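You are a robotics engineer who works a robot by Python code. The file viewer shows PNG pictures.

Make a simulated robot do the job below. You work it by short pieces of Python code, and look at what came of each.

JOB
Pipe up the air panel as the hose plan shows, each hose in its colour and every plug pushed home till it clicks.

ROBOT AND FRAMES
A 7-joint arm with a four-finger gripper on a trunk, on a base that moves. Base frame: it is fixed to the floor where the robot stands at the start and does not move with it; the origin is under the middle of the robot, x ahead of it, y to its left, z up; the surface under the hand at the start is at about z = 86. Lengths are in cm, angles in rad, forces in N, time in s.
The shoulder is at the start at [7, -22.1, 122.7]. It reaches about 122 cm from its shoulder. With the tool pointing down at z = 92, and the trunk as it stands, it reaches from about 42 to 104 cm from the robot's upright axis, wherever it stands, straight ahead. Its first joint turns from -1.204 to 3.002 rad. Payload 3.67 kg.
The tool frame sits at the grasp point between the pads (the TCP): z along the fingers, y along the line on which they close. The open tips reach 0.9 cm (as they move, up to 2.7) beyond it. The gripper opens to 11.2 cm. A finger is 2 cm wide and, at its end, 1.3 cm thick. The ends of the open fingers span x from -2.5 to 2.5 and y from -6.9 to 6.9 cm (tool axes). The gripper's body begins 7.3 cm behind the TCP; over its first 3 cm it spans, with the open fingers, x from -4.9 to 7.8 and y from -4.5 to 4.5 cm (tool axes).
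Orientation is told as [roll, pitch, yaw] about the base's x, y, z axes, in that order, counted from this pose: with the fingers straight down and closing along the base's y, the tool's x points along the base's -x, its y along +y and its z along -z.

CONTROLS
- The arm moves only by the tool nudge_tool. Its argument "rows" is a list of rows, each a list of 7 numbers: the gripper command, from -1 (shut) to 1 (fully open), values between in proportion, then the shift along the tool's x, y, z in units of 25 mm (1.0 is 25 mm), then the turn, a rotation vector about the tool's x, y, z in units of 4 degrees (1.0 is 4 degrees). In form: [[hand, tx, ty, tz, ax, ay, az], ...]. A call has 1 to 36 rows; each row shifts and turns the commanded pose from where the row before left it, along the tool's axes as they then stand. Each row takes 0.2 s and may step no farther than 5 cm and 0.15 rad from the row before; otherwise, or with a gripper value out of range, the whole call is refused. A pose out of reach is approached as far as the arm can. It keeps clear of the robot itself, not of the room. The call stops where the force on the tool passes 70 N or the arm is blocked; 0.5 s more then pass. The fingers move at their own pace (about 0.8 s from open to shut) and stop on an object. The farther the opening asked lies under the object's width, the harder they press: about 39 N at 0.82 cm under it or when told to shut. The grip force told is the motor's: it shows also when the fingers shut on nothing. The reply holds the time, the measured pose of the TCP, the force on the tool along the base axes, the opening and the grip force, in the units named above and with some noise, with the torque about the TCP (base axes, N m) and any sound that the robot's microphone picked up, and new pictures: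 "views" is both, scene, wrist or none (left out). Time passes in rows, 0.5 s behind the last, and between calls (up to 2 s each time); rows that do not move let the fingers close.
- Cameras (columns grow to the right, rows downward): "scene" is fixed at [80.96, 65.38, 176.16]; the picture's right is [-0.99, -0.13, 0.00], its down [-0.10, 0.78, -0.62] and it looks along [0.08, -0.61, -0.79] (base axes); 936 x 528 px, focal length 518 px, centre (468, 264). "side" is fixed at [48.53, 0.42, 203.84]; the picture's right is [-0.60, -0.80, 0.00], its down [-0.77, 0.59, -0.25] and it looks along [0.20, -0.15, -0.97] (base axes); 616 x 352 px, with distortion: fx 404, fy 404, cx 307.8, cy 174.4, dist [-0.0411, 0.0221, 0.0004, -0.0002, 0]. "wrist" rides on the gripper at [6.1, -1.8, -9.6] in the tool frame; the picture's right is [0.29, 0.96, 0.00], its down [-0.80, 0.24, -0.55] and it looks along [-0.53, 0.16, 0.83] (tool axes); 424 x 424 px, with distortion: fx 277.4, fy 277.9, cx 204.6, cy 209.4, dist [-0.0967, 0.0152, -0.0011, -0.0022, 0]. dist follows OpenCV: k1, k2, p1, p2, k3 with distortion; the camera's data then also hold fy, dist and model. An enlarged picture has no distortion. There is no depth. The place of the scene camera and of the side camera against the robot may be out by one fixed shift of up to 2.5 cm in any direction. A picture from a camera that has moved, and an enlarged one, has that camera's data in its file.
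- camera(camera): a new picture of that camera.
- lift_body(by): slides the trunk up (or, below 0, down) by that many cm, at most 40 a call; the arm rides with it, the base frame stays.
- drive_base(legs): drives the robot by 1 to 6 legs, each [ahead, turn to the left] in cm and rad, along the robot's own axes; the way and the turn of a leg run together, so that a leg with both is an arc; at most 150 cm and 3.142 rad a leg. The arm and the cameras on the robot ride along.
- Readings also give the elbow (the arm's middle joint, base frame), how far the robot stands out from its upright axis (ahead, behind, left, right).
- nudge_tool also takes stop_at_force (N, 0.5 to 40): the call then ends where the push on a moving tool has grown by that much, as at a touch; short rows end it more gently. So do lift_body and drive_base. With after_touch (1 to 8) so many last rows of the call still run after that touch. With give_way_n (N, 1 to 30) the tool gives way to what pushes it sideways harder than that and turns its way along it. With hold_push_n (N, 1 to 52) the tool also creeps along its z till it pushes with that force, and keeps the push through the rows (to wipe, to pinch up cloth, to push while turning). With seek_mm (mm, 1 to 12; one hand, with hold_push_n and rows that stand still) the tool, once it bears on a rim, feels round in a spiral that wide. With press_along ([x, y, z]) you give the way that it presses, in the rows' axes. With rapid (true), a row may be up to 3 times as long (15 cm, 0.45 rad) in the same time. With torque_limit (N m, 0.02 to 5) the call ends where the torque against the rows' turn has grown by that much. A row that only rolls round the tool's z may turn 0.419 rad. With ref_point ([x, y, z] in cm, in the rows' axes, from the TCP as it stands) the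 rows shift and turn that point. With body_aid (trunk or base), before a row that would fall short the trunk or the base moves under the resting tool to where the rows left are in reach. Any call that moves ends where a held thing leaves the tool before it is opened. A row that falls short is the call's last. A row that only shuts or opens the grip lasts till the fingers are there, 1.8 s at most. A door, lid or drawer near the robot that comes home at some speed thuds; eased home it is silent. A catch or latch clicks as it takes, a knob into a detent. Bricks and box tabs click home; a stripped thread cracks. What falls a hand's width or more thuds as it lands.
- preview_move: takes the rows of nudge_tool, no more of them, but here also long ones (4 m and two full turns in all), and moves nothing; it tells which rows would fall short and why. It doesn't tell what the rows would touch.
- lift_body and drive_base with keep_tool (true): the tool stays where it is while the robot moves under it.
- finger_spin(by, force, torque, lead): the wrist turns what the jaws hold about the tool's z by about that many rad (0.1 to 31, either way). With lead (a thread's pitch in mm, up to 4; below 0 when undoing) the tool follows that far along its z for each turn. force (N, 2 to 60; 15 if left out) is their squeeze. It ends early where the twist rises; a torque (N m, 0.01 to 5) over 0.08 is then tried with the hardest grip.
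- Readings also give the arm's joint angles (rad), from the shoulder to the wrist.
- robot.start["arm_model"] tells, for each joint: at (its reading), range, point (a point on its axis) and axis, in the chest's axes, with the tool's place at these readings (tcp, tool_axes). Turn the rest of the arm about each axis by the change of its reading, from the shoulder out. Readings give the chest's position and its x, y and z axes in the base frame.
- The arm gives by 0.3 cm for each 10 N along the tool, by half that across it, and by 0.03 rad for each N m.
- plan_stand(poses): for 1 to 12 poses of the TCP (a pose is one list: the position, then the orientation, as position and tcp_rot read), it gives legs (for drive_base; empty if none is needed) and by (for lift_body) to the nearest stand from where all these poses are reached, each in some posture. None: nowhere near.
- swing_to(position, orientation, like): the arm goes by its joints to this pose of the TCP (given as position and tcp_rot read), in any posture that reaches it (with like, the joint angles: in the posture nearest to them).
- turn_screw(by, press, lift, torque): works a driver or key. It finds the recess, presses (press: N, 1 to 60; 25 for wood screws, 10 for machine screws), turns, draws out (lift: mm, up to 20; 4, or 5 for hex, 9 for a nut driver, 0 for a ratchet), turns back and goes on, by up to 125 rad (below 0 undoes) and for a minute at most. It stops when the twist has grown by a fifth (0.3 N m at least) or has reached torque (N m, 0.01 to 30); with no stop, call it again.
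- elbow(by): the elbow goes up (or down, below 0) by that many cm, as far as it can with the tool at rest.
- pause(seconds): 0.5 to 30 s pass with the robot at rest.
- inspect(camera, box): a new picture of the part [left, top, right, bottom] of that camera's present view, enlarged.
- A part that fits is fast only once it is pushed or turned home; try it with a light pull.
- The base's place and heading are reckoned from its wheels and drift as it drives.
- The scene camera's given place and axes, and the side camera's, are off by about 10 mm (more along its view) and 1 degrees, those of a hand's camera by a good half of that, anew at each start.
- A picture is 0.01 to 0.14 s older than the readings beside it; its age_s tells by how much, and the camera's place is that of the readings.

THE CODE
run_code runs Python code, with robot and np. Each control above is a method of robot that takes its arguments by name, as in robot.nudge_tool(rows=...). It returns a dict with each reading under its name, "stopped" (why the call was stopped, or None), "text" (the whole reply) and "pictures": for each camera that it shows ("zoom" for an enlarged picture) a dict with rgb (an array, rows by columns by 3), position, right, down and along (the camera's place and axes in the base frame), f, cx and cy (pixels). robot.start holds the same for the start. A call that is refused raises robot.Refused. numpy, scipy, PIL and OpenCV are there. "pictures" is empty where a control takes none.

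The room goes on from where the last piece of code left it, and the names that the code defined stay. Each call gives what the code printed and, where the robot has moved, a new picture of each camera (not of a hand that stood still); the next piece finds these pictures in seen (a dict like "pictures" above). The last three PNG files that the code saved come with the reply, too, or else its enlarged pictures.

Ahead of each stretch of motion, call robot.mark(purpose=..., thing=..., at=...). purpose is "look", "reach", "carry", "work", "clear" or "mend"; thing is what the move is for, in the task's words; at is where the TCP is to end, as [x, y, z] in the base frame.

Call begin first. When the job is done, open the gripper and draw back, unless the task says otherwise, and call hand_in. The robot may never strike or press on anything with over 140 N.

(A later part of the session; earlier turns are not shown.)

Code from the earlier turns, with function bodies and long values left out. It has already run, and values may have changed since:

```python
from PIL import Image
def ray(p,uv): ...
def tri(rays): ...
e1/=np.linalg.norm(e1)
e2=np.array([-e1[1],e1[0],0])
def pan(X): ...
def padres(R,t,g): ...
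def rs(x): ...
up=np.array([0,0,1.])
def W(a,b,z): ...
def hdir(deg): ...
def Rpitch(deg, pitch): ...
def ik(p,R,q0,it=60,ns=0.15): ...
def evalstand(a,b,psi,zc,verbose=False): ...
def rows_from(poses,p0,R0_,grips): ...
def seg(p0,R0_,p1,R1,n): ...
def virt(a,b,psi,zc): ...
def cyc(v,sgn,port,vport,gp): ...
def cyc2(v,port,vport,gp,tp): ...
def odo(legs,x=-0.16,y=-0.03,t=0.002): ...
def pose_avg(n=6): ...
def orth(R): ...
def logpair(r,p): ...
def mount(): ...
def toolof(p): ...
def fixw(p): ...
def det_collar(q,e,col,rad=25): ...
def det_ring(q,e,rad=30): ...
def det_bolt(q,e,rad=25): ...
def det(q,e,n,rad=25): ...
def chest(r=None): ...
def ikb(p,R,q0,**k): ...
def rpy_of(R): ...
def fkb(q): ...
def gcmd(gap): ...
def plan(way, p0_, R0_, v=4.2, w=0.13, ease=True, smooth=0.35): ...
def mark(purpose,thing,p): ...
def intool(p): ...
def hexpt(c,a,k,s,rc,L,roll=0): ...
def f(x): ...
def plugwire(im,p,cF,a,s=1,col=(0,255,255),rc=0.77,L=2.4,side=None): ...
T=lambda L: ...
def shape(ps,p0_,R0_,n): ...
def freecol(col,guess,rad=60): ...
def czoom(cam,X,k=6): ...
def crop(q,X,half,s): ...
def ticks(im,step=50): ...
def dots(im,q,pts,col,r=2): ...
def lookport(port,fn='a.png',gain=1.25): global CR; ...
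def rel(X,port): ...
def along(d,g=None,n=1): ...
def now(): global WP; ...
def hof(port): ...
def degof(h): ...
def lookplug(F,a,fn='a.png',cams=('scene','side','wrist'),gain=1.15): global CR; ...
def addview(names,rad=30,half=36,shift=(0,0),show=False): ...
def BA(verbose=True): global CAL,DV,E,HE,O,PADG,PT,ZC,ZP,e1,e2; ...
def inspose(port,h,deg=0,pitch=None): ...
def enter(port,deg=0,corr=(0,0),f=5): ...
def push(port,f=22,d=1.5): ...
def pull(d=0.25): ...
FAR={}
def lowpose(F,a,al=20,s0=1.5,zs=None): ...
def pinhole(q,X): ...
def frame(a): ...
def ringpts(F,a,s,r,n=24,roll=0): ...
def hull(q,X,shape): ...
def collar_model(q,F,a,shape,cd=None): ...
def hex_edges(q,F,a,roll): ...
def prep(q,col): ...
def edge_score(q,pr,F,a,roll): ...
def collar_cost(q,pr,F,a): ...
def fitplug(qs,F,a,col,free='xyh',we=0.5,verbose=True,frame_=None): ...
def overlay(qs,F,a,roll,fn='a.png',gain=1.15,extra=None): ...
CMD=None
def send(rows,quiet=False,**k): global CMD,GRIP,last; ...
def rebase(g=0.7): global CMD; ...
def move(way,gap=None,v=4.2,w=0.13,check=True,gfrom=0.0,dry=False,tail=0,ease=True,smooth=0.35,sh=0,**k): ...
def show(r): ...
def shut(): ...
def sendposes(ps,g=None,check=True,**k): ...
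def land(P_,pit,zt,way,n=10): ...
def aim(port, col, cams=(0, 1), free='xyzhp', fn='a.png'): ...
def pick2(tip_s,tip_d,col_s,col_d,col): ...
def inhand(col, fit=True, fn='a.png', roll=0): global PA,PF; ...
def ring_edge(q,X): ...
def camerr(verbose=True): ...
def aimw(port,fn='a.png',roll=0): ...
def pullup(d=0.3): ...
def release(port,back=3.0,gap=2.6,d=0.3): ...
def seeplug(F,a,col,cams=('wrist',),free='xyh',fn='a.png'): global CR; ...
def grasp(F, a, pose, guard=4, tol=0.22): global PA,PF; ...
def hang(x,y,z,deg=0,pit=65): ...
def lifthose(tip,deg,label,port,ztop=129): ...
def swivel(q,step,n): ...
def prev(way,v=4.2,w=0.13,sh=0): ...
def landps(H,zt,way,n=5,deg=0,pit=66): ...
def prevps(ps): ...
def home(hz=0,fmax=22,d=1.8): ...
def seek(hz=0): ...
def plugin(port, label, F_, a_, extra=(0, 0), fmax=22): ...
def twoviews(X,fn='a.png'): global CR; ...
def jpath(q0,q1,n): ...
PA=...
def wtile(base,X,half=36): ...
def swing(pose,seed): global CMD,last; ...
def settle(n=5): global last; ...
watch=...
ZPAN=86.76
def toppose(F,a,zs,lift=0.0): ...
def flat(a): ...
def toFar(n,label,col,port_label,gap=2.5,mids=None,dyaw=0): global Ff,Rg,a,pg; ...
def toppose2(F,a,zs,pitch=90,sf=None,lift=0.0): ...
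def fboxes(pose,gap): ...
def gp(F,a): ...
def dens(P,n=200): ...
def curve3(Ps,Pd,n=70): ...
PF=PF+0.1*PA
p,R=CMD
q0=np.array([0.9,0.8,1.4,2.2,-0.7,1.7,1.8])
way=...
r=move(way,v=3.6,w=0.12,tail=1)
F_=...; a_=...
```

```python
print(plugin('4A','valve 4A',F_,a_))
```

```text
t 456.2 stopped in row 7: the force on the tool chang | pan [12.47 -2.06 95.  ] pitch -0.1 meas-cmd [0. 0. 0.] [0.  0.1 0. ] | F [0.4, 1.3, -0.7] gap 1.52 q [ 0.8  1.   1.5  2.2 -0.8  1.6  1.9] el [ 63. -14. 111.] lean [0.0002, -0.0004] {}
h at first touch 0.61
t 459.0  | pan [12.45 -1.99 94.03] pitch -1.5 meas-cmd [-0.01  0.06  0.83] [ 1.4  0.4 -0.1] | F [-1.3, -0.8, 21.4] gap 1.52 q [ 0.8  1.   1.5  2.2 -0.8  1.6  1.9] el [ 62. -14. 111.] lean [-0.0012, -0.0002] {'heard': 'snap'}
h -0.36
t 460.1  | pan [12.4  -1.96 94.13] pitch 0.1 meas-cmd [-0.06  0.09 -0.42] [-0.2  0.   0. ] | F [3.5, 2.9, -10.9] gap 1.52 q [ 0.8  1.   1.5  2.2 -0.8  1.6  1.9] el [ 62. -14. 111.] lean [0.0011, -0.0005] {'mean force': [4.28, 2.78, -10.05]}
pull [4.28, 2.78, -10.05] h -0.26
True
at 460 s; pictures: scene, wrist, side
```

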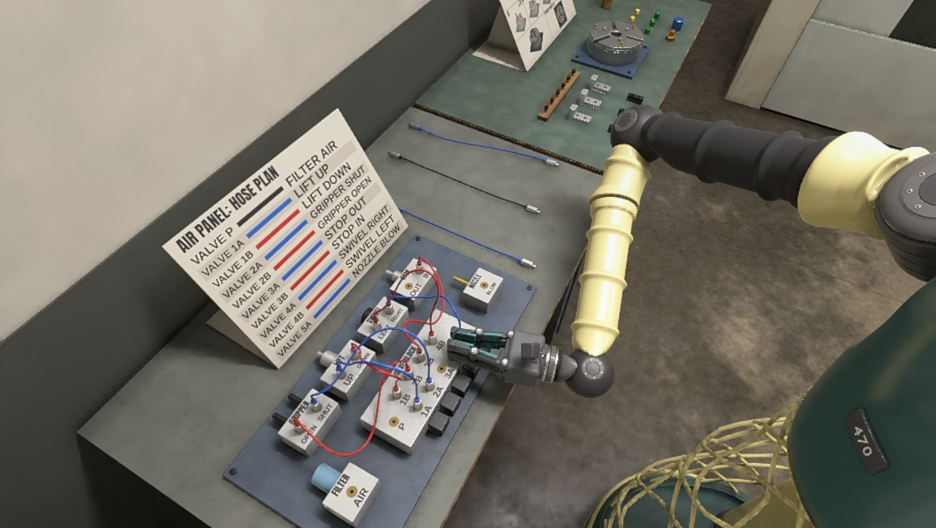

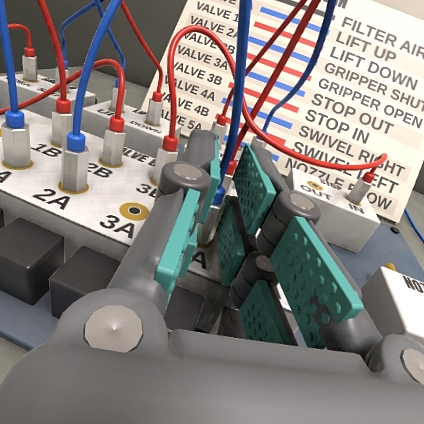

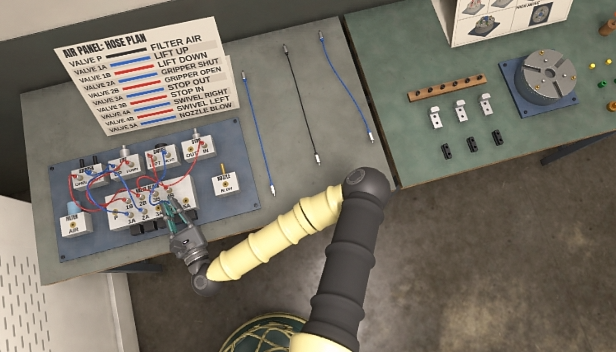

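```python
X=W(39,33,90)
CR=[crop(czoom('scene',X,4),X,200,2),crop(czoom('side',X,4),X,160,2.5)];ims=[c['rgb'].copy() for c in CR];[ticks(i) for i in ims]
Image.fromarray(np.hstack(ims)).save('a.png')
for n_,X_ in (('R4f',W(72.4,34,89)),('B4f',W(68.8,42,89)),('B4n',W(74,7,89)),('B3f',W(48,28,89)),('Kn',W(56,5,89))): print(n_,X_.round(1))
```

```text
R4f [ 96.9 -51.3  89. ]
B4f [105.6 -50.9  89. ]
B4n [ 71.2 -42.7  89. ]
B3f [100.4 -26.4  89. ]
Kn [ 76.1 -25.2  89. ]
at 460 s; pictures: a.png
```

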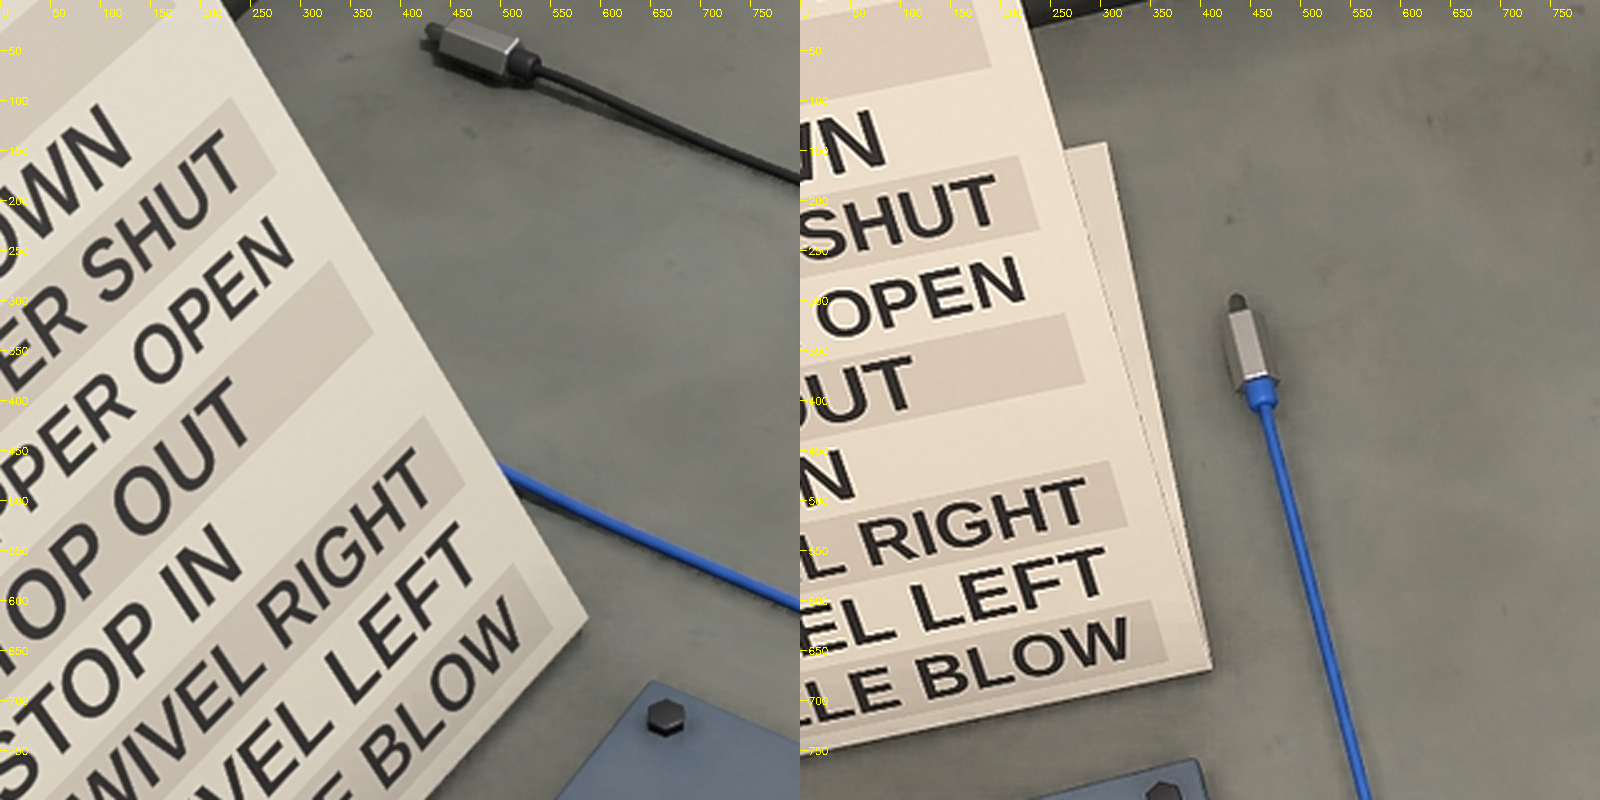

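```python
Xc,e_=tri([ray(CR[0],(588,617)),ray(CR[1],(412,668))]);print('sign corner',pan(Xc),e_)
def onz(q,u,z):
    o,d=ray(q,u);return o+d*(z-o[2])/d[2]
print('plate far corner',pan(onz(CR[1],(306,142),86.2)),'near',pan(onz(CR[1],(412,668),86.3)))
T_=onz(CR[1],(436,294),86.7);C_=onz(CR[1],(461,395),86.7);a=flat(T_-C_);print(pan(T_),pan(C_),degof(a))
Ff=C_+2.8*a;X=Ff-1.4*a
Q=[crop(czoom('side',X),X,83,3)]
Fb,ab,rl=fitplug(Q,Ff,a,'blue',free='xyh');overlay(Q,Fb,ab,rl);print(pan(Fb),degof(ab))
FAR['B1']=(Fb,ab)
# sign's right edge, as a plane through the side camera and one through the scene camera
def plane(q,u1,u2):
    o,d1=ray(q,u1);_,d2=ray(q,u2);n=np.cross(d1,d2);return o,n/np.linalg.norm(n)
o1,n1=plane(CR[0],(588,617),(232,0));o2,n2=plane(CR[1],(412,668),(222,0));d=np.cross(n1,n2);d/=d[2]
for z in (90,95,100,105): print(pan(Xc+d*(z-Xc[2])))
```

```text
sign corner [37.122 25.741 86.541] [np.float64(0.0066761187977344314), np.float64(0.006676118797788747)]
plate far corner [37.955 44.993 86.2  ] near [37.109 25.846 86.3  ]
[40.842 38.194 86.7  ] [40.802 34.479 86.7  ] -0.6201561711251793
fit: shift [-0.07 -0.01  0.   -0.06  0.  ] roll -1 collar [0.12] edges [0.86]
[40.811 37.204 86.7  ] -0.2932241937523744
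[37.224 27.65  90.   ]
[37.372 30.41  95.   ]
[ 37.519  33.17  100.   ]
[ 37.666  35.929 105.   ]
at 460 s; pictures: a.png
```

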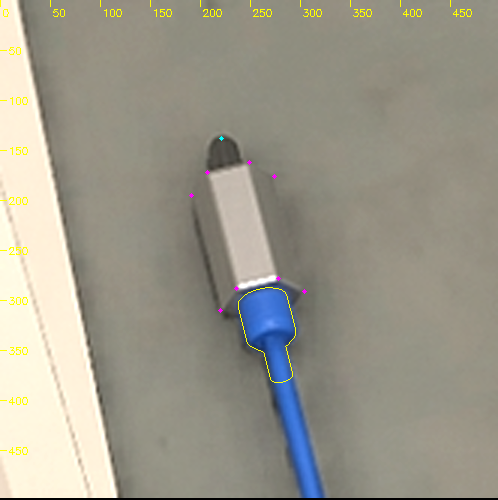

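```python
def yawed(F,a,dy=17):
    h=hdir(degof(a)+dy);return F-1.9*a+1.9*h,h
release('valve 4A',gap=2.5);p,R=CMD
Ff,a=FAR['B1'];Fy,h=yawed(Ff,a);pg,Rg=lowpose(Fy,h);mark('reach','blue hose for STOP OUT and 3A',pg)
way=[(p-R[:,2]*2.6+1.2*up,R),(W(18,-4,98),Rpitch(15,5)),(W(30,-0.5,99.5),Rpitch(15,11)),(W(44,16,98),Rpitch(17,20)),(pg-1.0*h+3.3*up,Rg)]
if move(way,v=4.3,sh=3,tail=2):
    settle(2);F2,a2=seeplug(Ff,a,'blue')
```

```text
t 461.0  | pan [12.49 -2.06 94.3 ] pitch 0.1 meas-cmd [ 0.02 -0.01  0.06] [-0.2  0.1 -0. ] | F [0.1, -0.5, -0.2] gap 2.49 q [ 0.8  1.   1.5  2.2 -0.8  1.6  1.9] el [ 62. -14. 111.] lean [0.0002, -0.0006] {'mean force': [0.25, -0.54, -0.27]}
t 465.6  | pan [41.63 33.01 92.75] pitch 19.9 meas-cmd [ 0.2  -0.19  0.1 ] [ 0.2 -0.  -0.2] | F [0.2, -0.1, 0.6] gap 2.49 q [ 1.   1.3  1.6  1.6 -0.4  0.5  2. ] el [ 74. -19. 125.] lean [0.0004, -0.0009] {'mean force': [0.11, -0.03, -0.07]}
lean -0.0009 [41.58 33.02 92.74]
fit: shift [-0.06  0.02  0.    0.03  0.  ] roll -1 collar [0.06] edges [0.82]
[40.84 37.15 86.7 ] pin heading -0.4 dip -0.0
at 466 s; pictures: scene, wrist, side, a.png
```

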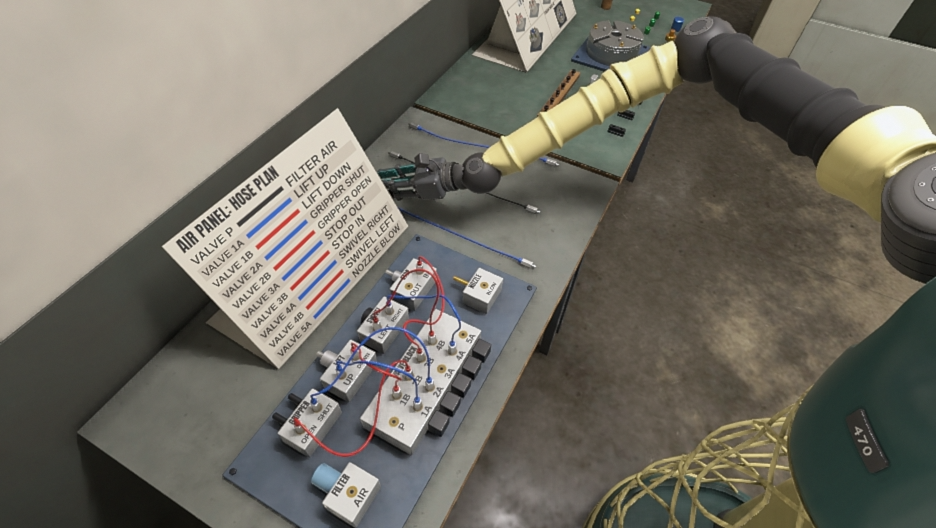

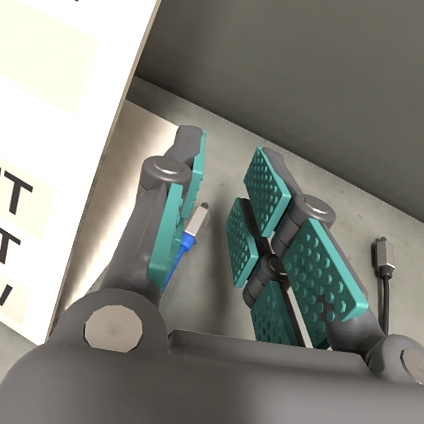

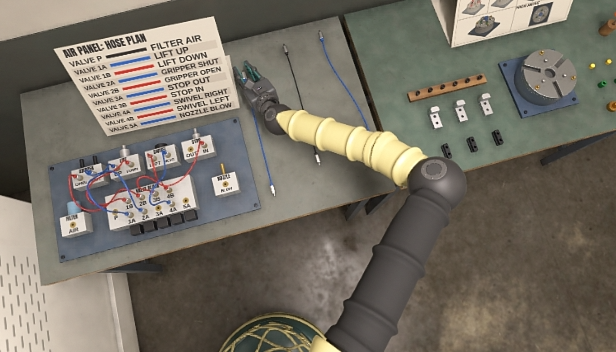

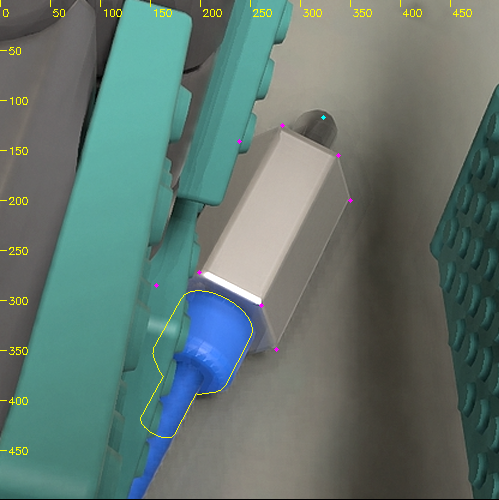

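```python
Fy,h=yawed(F2,a2,15)
ok=grasp(Fy,h,lowpose(Fy,h));print(ok,PF,PA)
if ok: q=inhand('blue')
```

```text
t 468.0  | pan [41.05 34.02 89.31] pitch 20.0 meas-cmd [ 0.18 -0.28  0.01] [ 0.   0.1 -0.1] | F [-0.5, 0.4, 0.5] gap 2.49 q [ 1.   1.3  1.6  1.5 -0.5  0.5  2.1] el [ 72. -17. 123.] lean [0.0004, -0.0008] {}
t 469.2  | pan [41.06 34.14 89.28] pitch 19.8 meas-cmd [ 0.19 -0.16 -0.01] [ 0.2 -0.  -0.1] | F [-0.2, -1.6, 0.6] gap 1.54 q [ 1.   1.3  1.6  1.5 -0.4  0.5  2.1] el [ 72. -17. 123.] lean [0.0003, -0.0009] {'mean force': [-0.39, 0.15, -0.15]}
True [-1.423  0.     3.824] [0.342 0.    0.94 ]
at 469 s; pictures: scene, wrist, side, a.png
```

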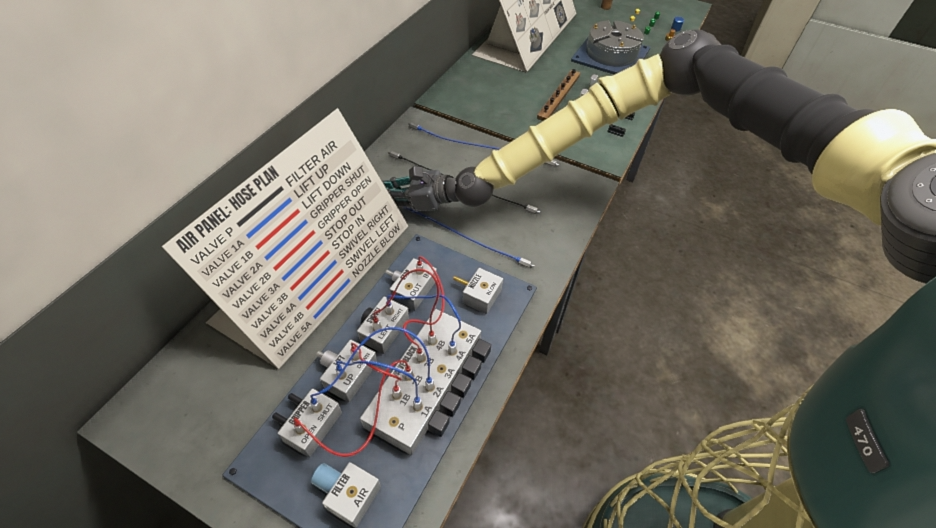

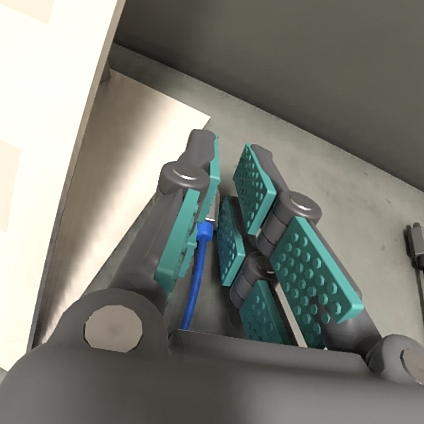

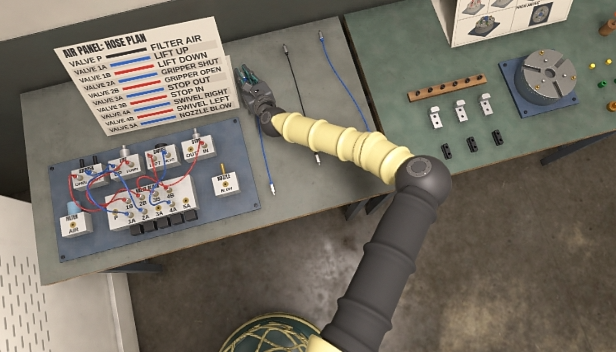

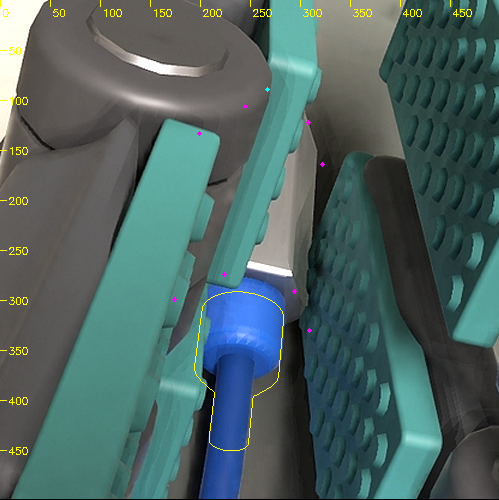

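```python
PF=PF+0.22*PA
p,R=CMD;mark('carry','blue hose to STOP OUT',inspose('STOP_OUT',0)[0]);tip=(41.0,-5.2);H=hang(tip[0],tip[1],121.3,0,63)
def mid(f,z,pit,dg,dx):
    q=p+(H[0]-p)*f+dx*e1;q[2]=z;return (q,Rpitch(dg,pit))
ps=plan([(p+3*up+0.5*e1,R),mid(0.22,103,35,12,2.0),mid(0.62,115,52,4,1.2),H],p,R,4.0,0.13)
ps=shape(ps,p,R,3)+[H]*2+plan([hang(tip[0],tip[1],127,0,65)],*H,2.0,0.1)
r=sendposes(ps)
if r: r=move([hang(29.0,-5.5,126.5,0,66)],v=3.4,sh=6)
if r: c=watch('blue',W(29.0,-4.8,93.0),3);print(c)
```

```text
t 474.2  | pan [ 41.04   1.79 127.13] pitch 65.0 meas-cmd [ 0.04 -0.21  0.13] [-0.  -0.3 -0.1] | F [0.0, -0.7, 0.4] gap 1.54 q [1.7 1.6 1.8 2.3 1.4 1.6 1.1] el [ 82. -29. 134.] lean [0.0004, -0.0007] {}
t 476.7  | pan [ 29.05   1.57 126.58] pitch 65.7 meas-cmd [ 0.05 -0.13  0.08] [ 0.3 -0.1 -0.2] | F [-0.5, -0.2, -0.2] gap 1.54 q [1.7 1.4 1.8 2.3 1.4 1.7 1.3] el [ 74. -19. 135.] lean [0.0003, -0.0007] {}
[30.4 -5.8 91.6] 1.63 | [28.9 -6.7 95.7] 1.31 | [27.9 -2.5 93.1] 0.39 | 
[29.072 -4.998 93.449]
at 478 s; pictures: scene, wrist, side, 1633_zoom.png, 1634_zoom.png, 1635_zoom.png
```

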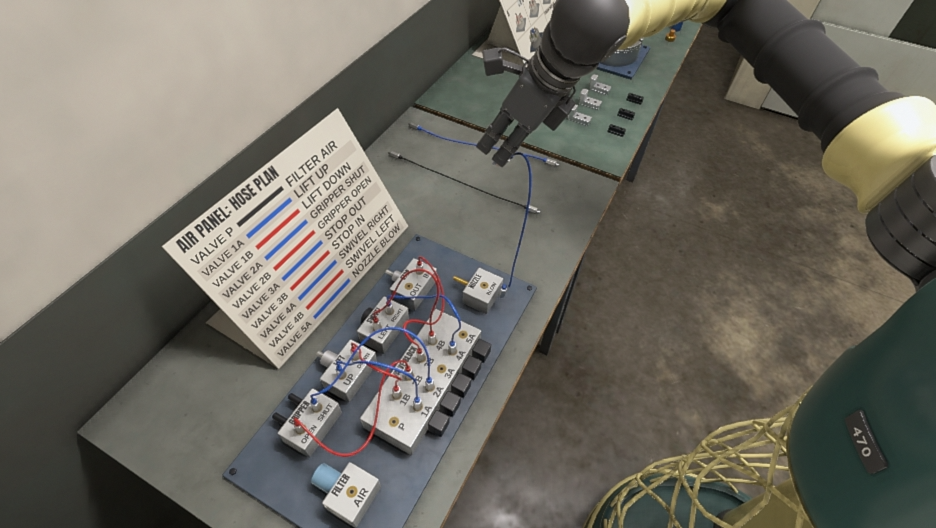

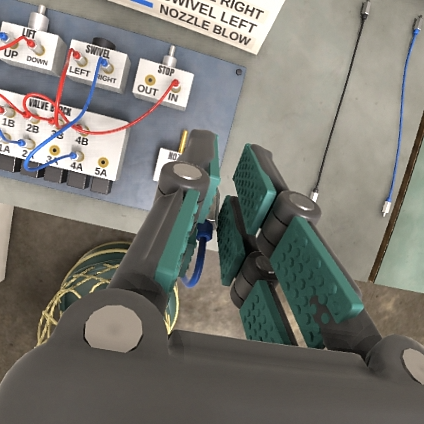

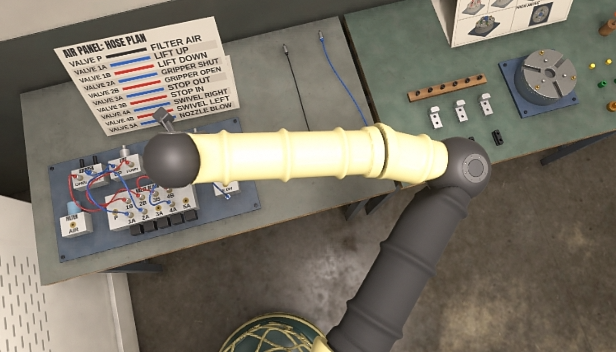

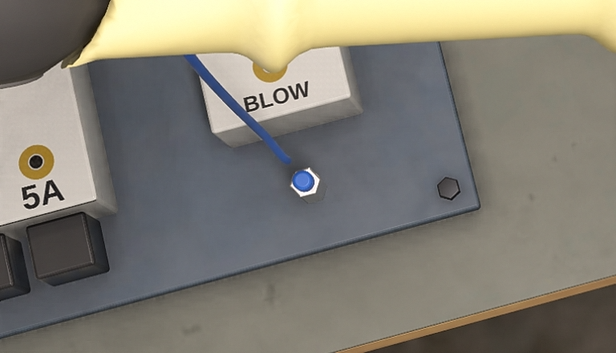

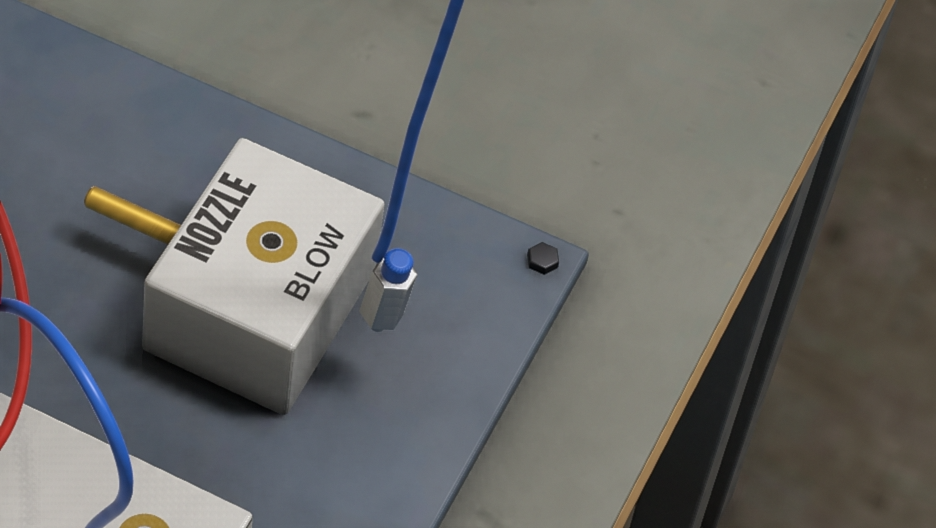

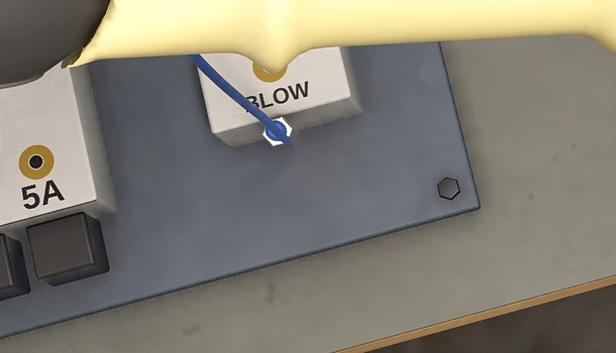

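```python
last=robot.pause(seconds=12);c=watch('blue',W(29.0,-4.8,93.0),3);print(c)
```

```text
[29.1 -4.5 93. ] 0.0 | [29.1 -4.5 93. ] 0.0 | [29.1 -4.5 93. ] 0.0 | 
[29.101 -4.478 92.981]
at 492 s; pictures: scene, wrist, side, 1641_zoom.png, 1642_zoom.png, 1643_zoom.png
```

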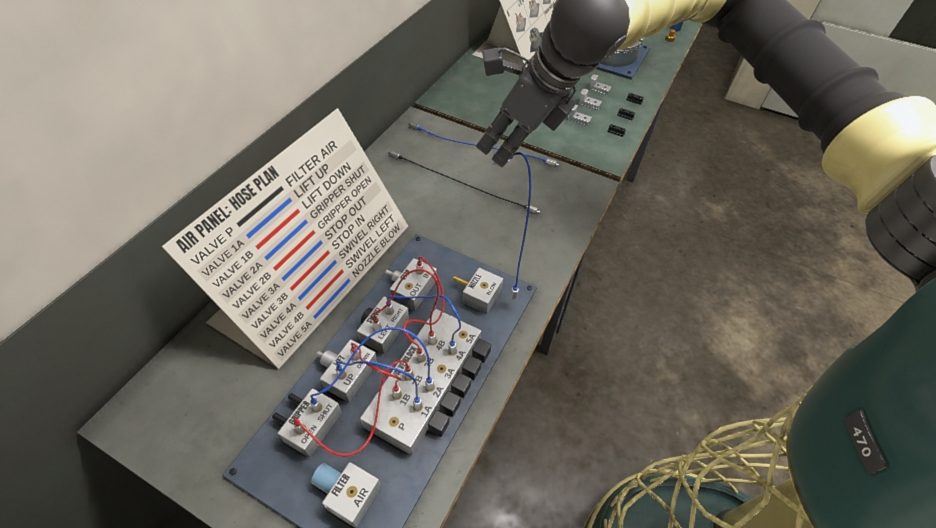

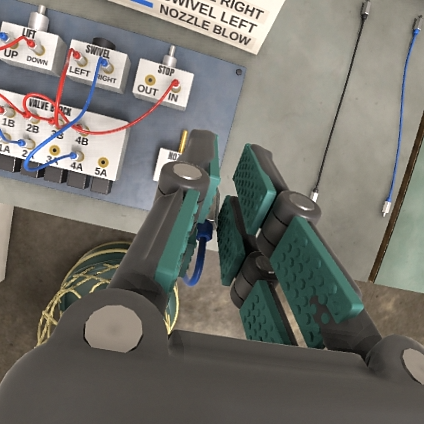

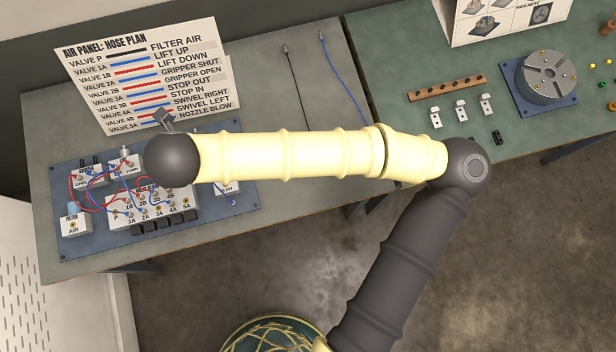

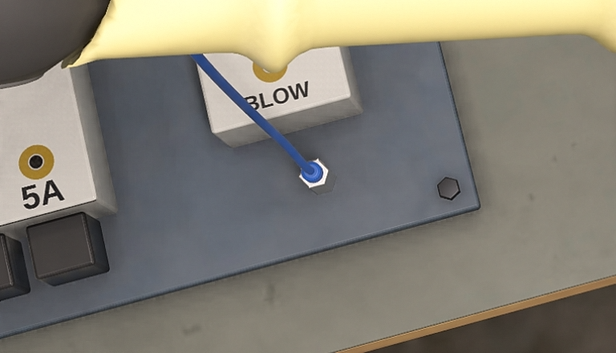

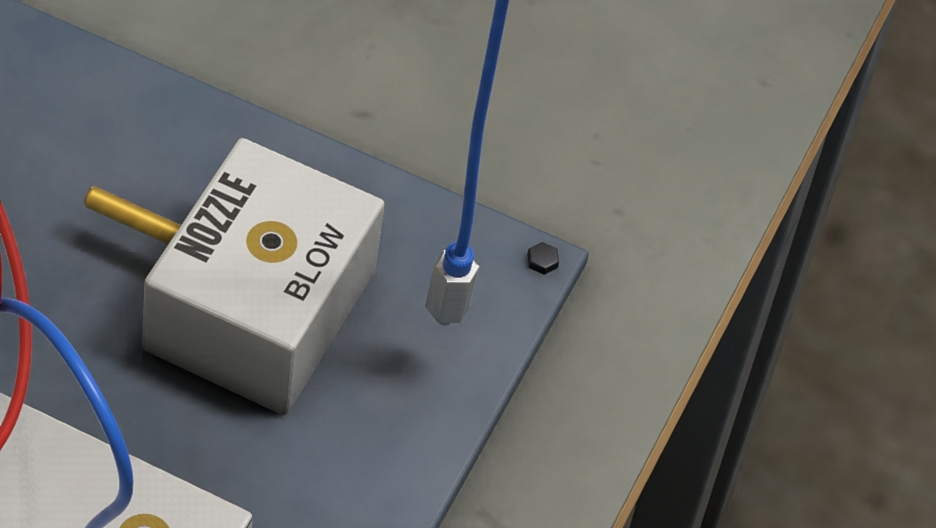

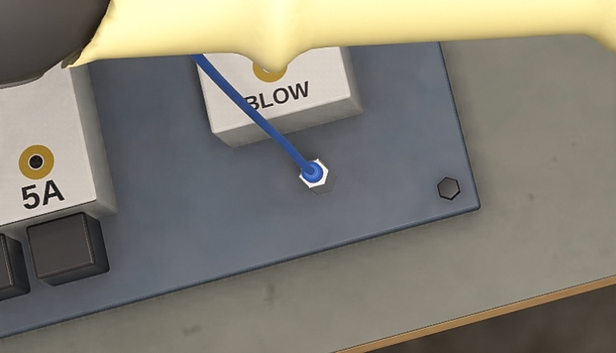

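```python
way=[(W(24.3,2.0,120.8),Rpitch(0,69)),(W(21.3,5.5,115.5),Rpitch(0,81)),(W(21.5,14,109.5),Rpitch(0,98)),(W(20.5,17.6,102.5),Rpitch(0,109)),inspose('STOP_OUT',3.0)]
ps=landps((29.0,-5.3),124.1,way,6)
print(len(ps),prevps(ps))
r=sendposes(ps)
if r: F_,a_=aim('STOP_OUT','blue',free='xyz')
```

```text
23 every row is in reach
t 497.2  | pan [20.4  17.2  97.35] pitch 110.0 meas-cmd [ 0.01 -0.16  0.05] [ 0.  -0.  -0.1] | F [0.1, 0.5, 0.2] gap 1.54 q [1.4 1.  1.6 1.4 1.7 1.6 0.9] el [ 57.  -6. 126.] lean [0.0006, -0.0007] {}
fit: shift [-0.06  0.12 -0.1   0.    0.  ] roll 1 collar [0.38, 0.52] edges [0.63, 0.85]
face-port [ 0.12 -0.1   3.06] tip [ 0.12 -0.1   2.09] tilt deg [-0.  0.] vs cmd [ 0.12 -0.1   0.06]
at 497 s; pictures: scene, wrist, side, a.png
```

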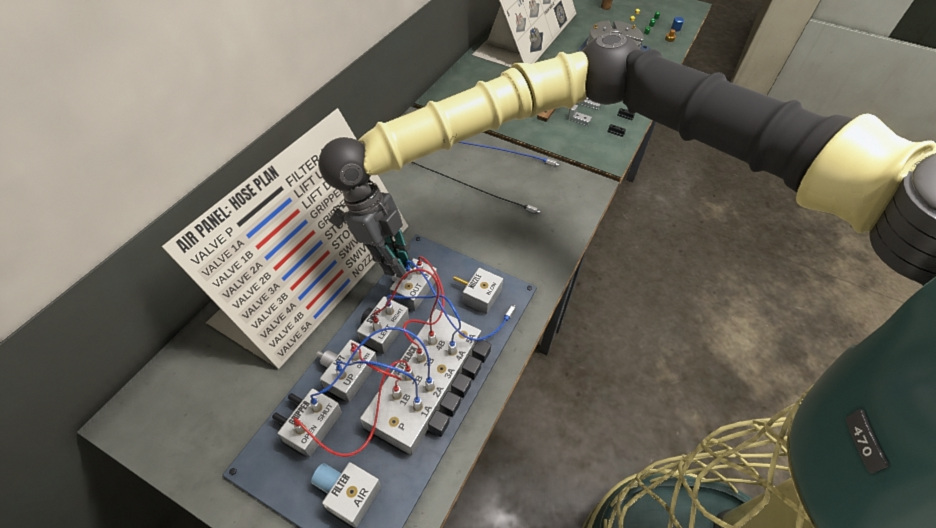

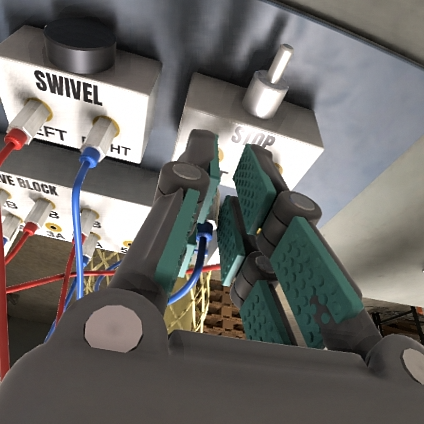

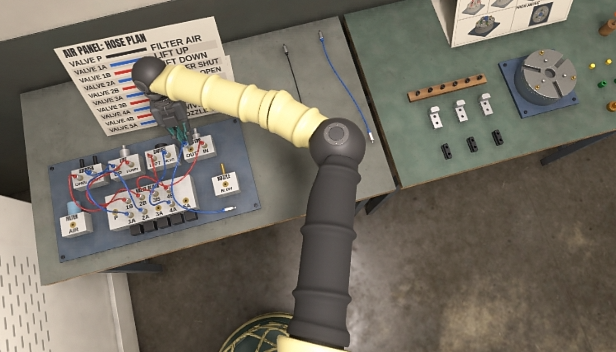

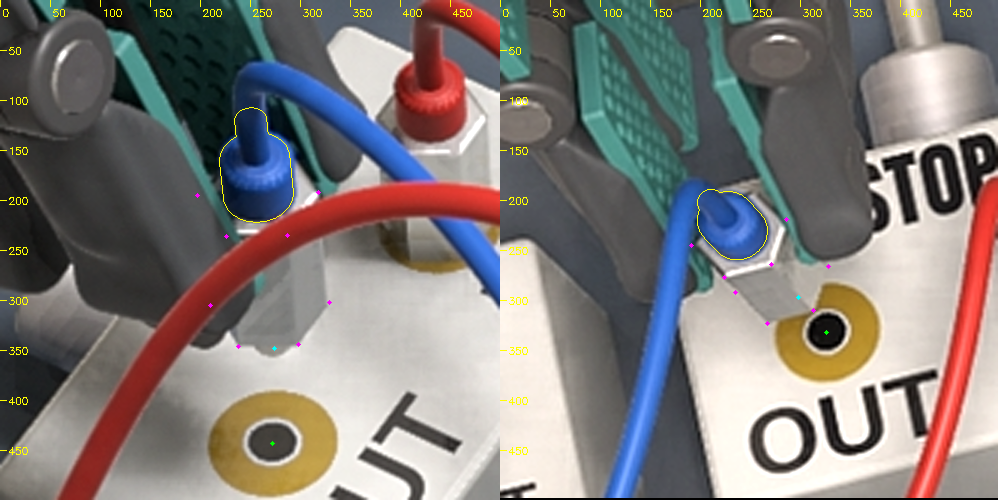

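```python
print(plugin('STOP_OUT','STOP OUT',F_,a_)); twoviews(W(27.3,-5.0,87.4))
```

```text
t 499.7 stopped in row 8: the force on the tool chang | pan [20.35 17.44 95.  ] pitch 110.1 meas-cmd [0. 0. 0.] [-0.  -0.1 -0. ] | F [-1.3, -0.5, 0.8] gap 1.54 q [1.3 0.9 1.6 1.4 1.7 1.6 0.9] el [ 56.  -6. 125.] lean [0.0002, -0.0007] {}
h at first touch 0.71
t 502.5  | pan [20.32 17.33 94.11] pitch 110.6 meas-cmd [-0.03 -0.11  0.92] [-0.6  0.1  0.1] | F [-0.2, -4.3, 18.4] gap 1.54 q [1.3 0.9 1.6 1.4 1.7 1.6 0.9] el [ 55.  -6. 125.] lean [-0.0009, -0.0004] {'heard': 'snap'}
h -0.17
t 503.6  | pan [20.33 17.33 94.16] pitch 109.8 meas-cmd [-0.02 -0.11 -0.23] [ 0.2  0.  -0. ] | F [-1.5, -0.3, -6.7] gap 1.54 q [1.3 0.9 1.6 1.4 1.7 1.6 0.9] el [ 56.  -6. 125.] lean [0.0008, -0.001] {'mean force': [-1.31, -0.25, -5.48]}
pull [-1.31, -0.25, -5.48] h -0.13
True
at 504 s; pictures: scene, wrist, side, a.png
```

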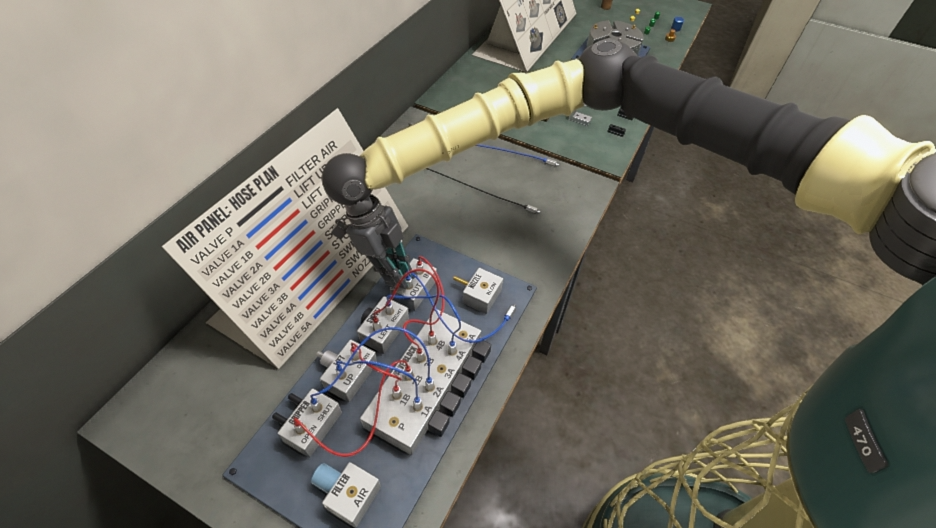

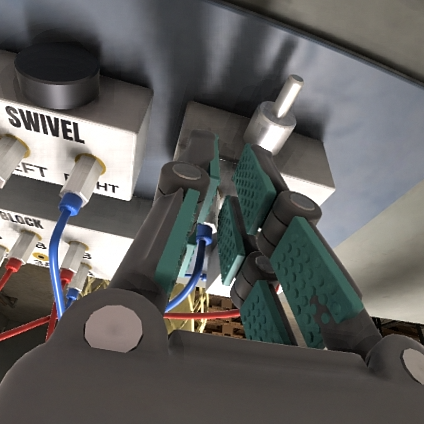

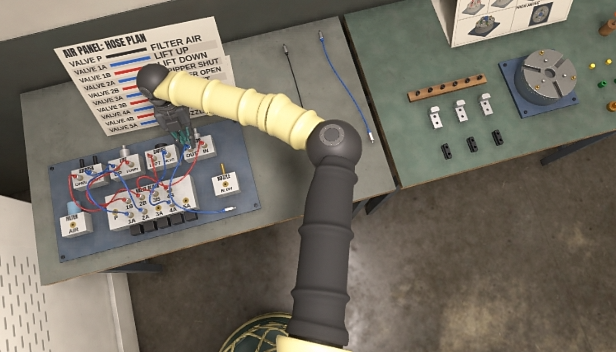

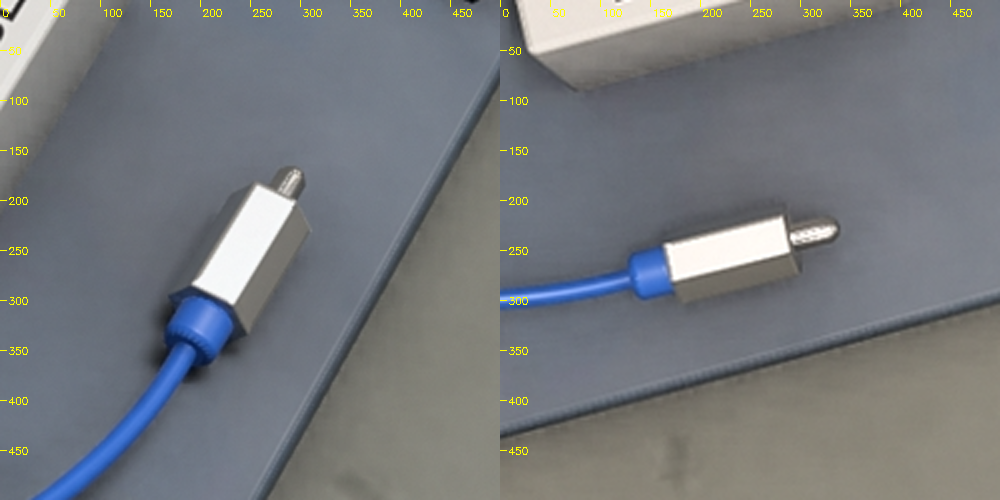

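```python
Ff,a=pick2((293,168),(840-500,228),(190,345),(633-500,278),'blue')
pg,Rg=toppose(Ff,flat(a),ZPAN);dg=degof(-a);print(pan(pg),dg)
if abs(a[2])<0.1 and pan(Ff)[1]<-4.2:
    release('STOP OUT');p,R=CMD
    mark('reach','free plug of the blue hose',pg)
    way=[(p-R[:,2]*4.5+1.5*up,R),(W(24.5,13,104),Rpitch(0.3*dg,102)),(W(26,3,104),Rpitch(0.66*dg,94)),(pg+9*up+0.3*e2,Rpitch(0.95*dg,90)),(pg+3.5*up,Rg)]
    r=move(way,gap=2.6,tail=1)
    if r: F2,a2=seeplug(Ff,flat(a),'blue',fn='b.png')
```

```text
len 4.12 [0.05 0.05 0.   0.  ]
fit: shift [ 0.35 -0.05 -0.11 -0.12  0.47] roll -7 collar [0.25, 0.07] edges [0.84, 0.82]
[28.157 -4.891 87.487] pin heading -89.7 dip -0.5
[24.957 -4.91  89.58 ] 90.33867063908808
t 504.5  | pan [20.29 17.35 94.12] pitch 109.9 meas-cmd [-0.06 -0.09  0.03] [ 0.1  0.1 -0. ] | F [0.7, 0.4, 0.0] gap 2.56 q [1.3 0.9 1.6 1.4 1.7 1.6 0.9] el [ 56.  -6. 125.] lean [0.0003, -0.0008] {'mean force': [-0.24, 0.03, 0.37]}
t 508.3  | pan [24.95 -5.13 92.94] pitch 89.9 meas-cmd [-0.01 -0.22 -0.14] [-0.   0.1 -0. ] | F [0.0, 0.0, -0.5] gap 2.56 q [ 1.3  1.3  1.5  2.2  1.3  1.3 -0.1] el [ 71. -15. 127.] lean [0.0002, -0.0005] {}
fit: shift [-0.05  0.22  0.    0.32  0.  ] roll 1 collar [0.08] edges [0.81]
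[28.11 -5.2  87.49] pin heading -91.5 dip -0.0
at 508 s; pictures: scene, wrist, side, a.png, b.png
```

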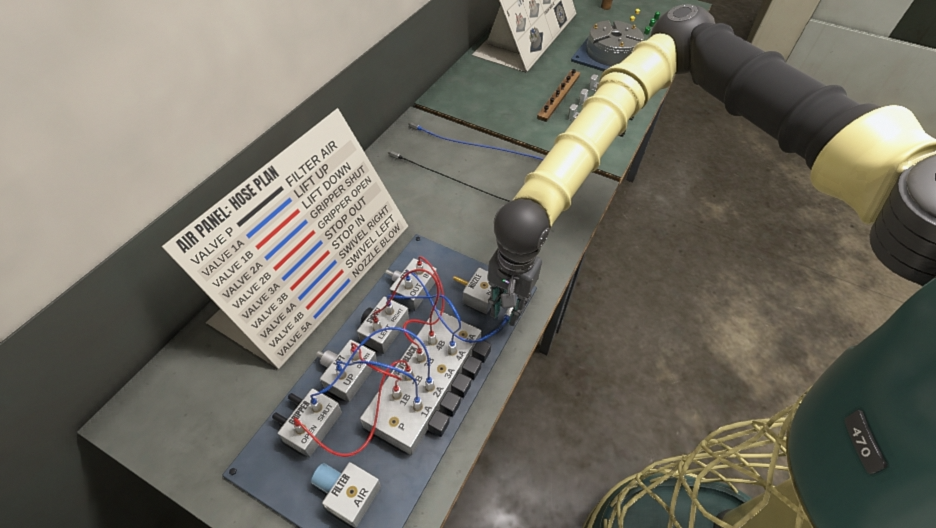

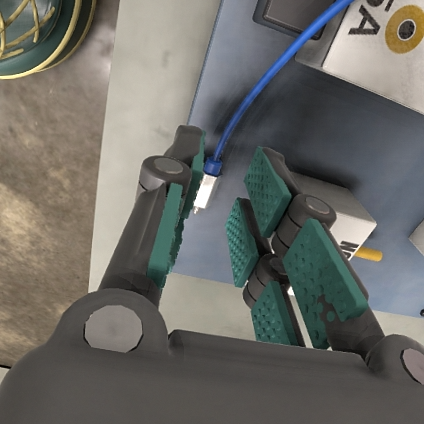

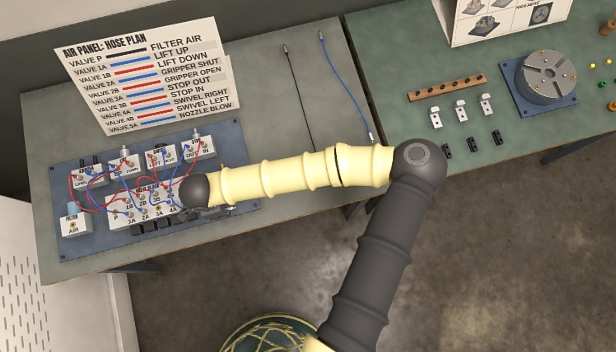

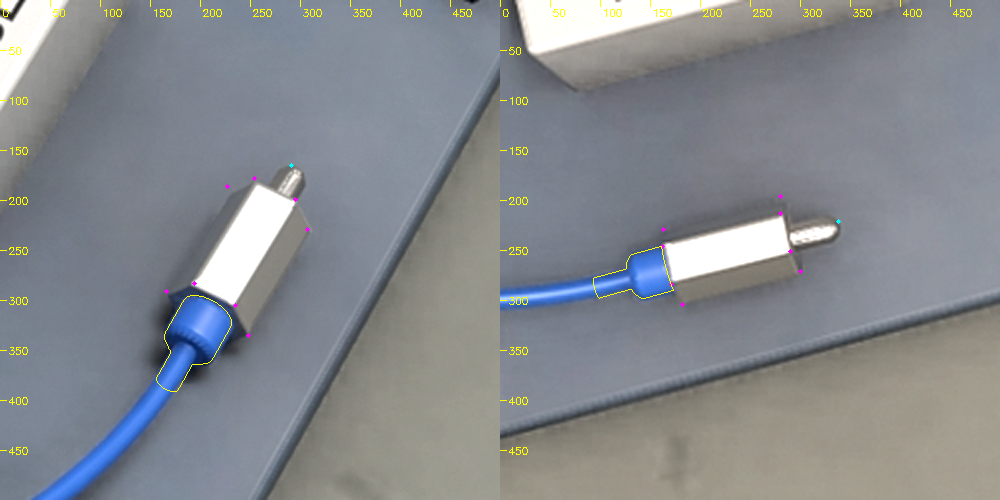

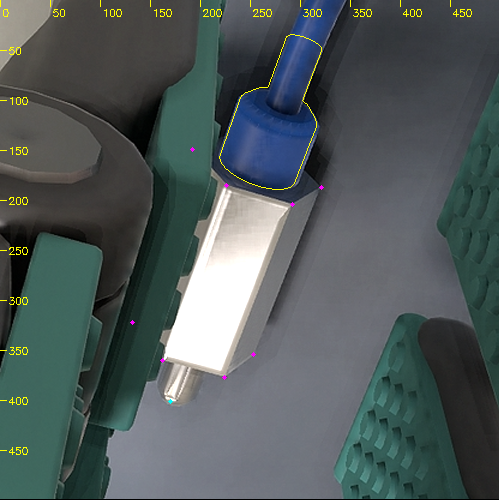

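```python
ok=grasp(F2,a2,toppose(F2,flat(a2),ZPAN));print(ok,PF,PA)
if ok: q=inhand('blue')
X=W(14,5,97)
CR=[crop(czoom('scene',X,3),X,200,2),crop(czoom('side',X,4),X,160,2.5)];ims=[c['rgb'].copy() for c in CR];[ticks(i) for i in ims]
Image.fromarray(np.hstack(ims)).save('b.png')
```

```text
t 510.1  | pan [24.83 -4.95 89.58] pitch 89.9 meas-cmd [ 0.01 -0.04 -0.07] [-0.2  0.1  0.2] | F [-0.1, 0.6, -0.8] gap 2.56 q [ 1.3  1.3  1.4  2.2  1.3  1.3 -0.1] el [ 70. -14. 126.] lean [0.0002, -0.0007] {}
t 511.3  | pan [24.95 -4.95 89.63] pitch 90.3 meas-cmd [ 0.12 -0.03 -0.02] [-0.  -0.3 -0.3] | F [-0.7, 0.2, -0.2] gap 1.52 q [ 1.3  1.2  1.4  2.2  1.2  1.3 -0.1] el [ 70. -15. 126.] lean [0.0003, -0.0007] {'mean force': [0.1, -0.04, -0.15]}
True [-3.2    0.     2.093] [-1.  0. -0.]
at 511 s; pictures: scene, wrist, side, a.png, b.png
```

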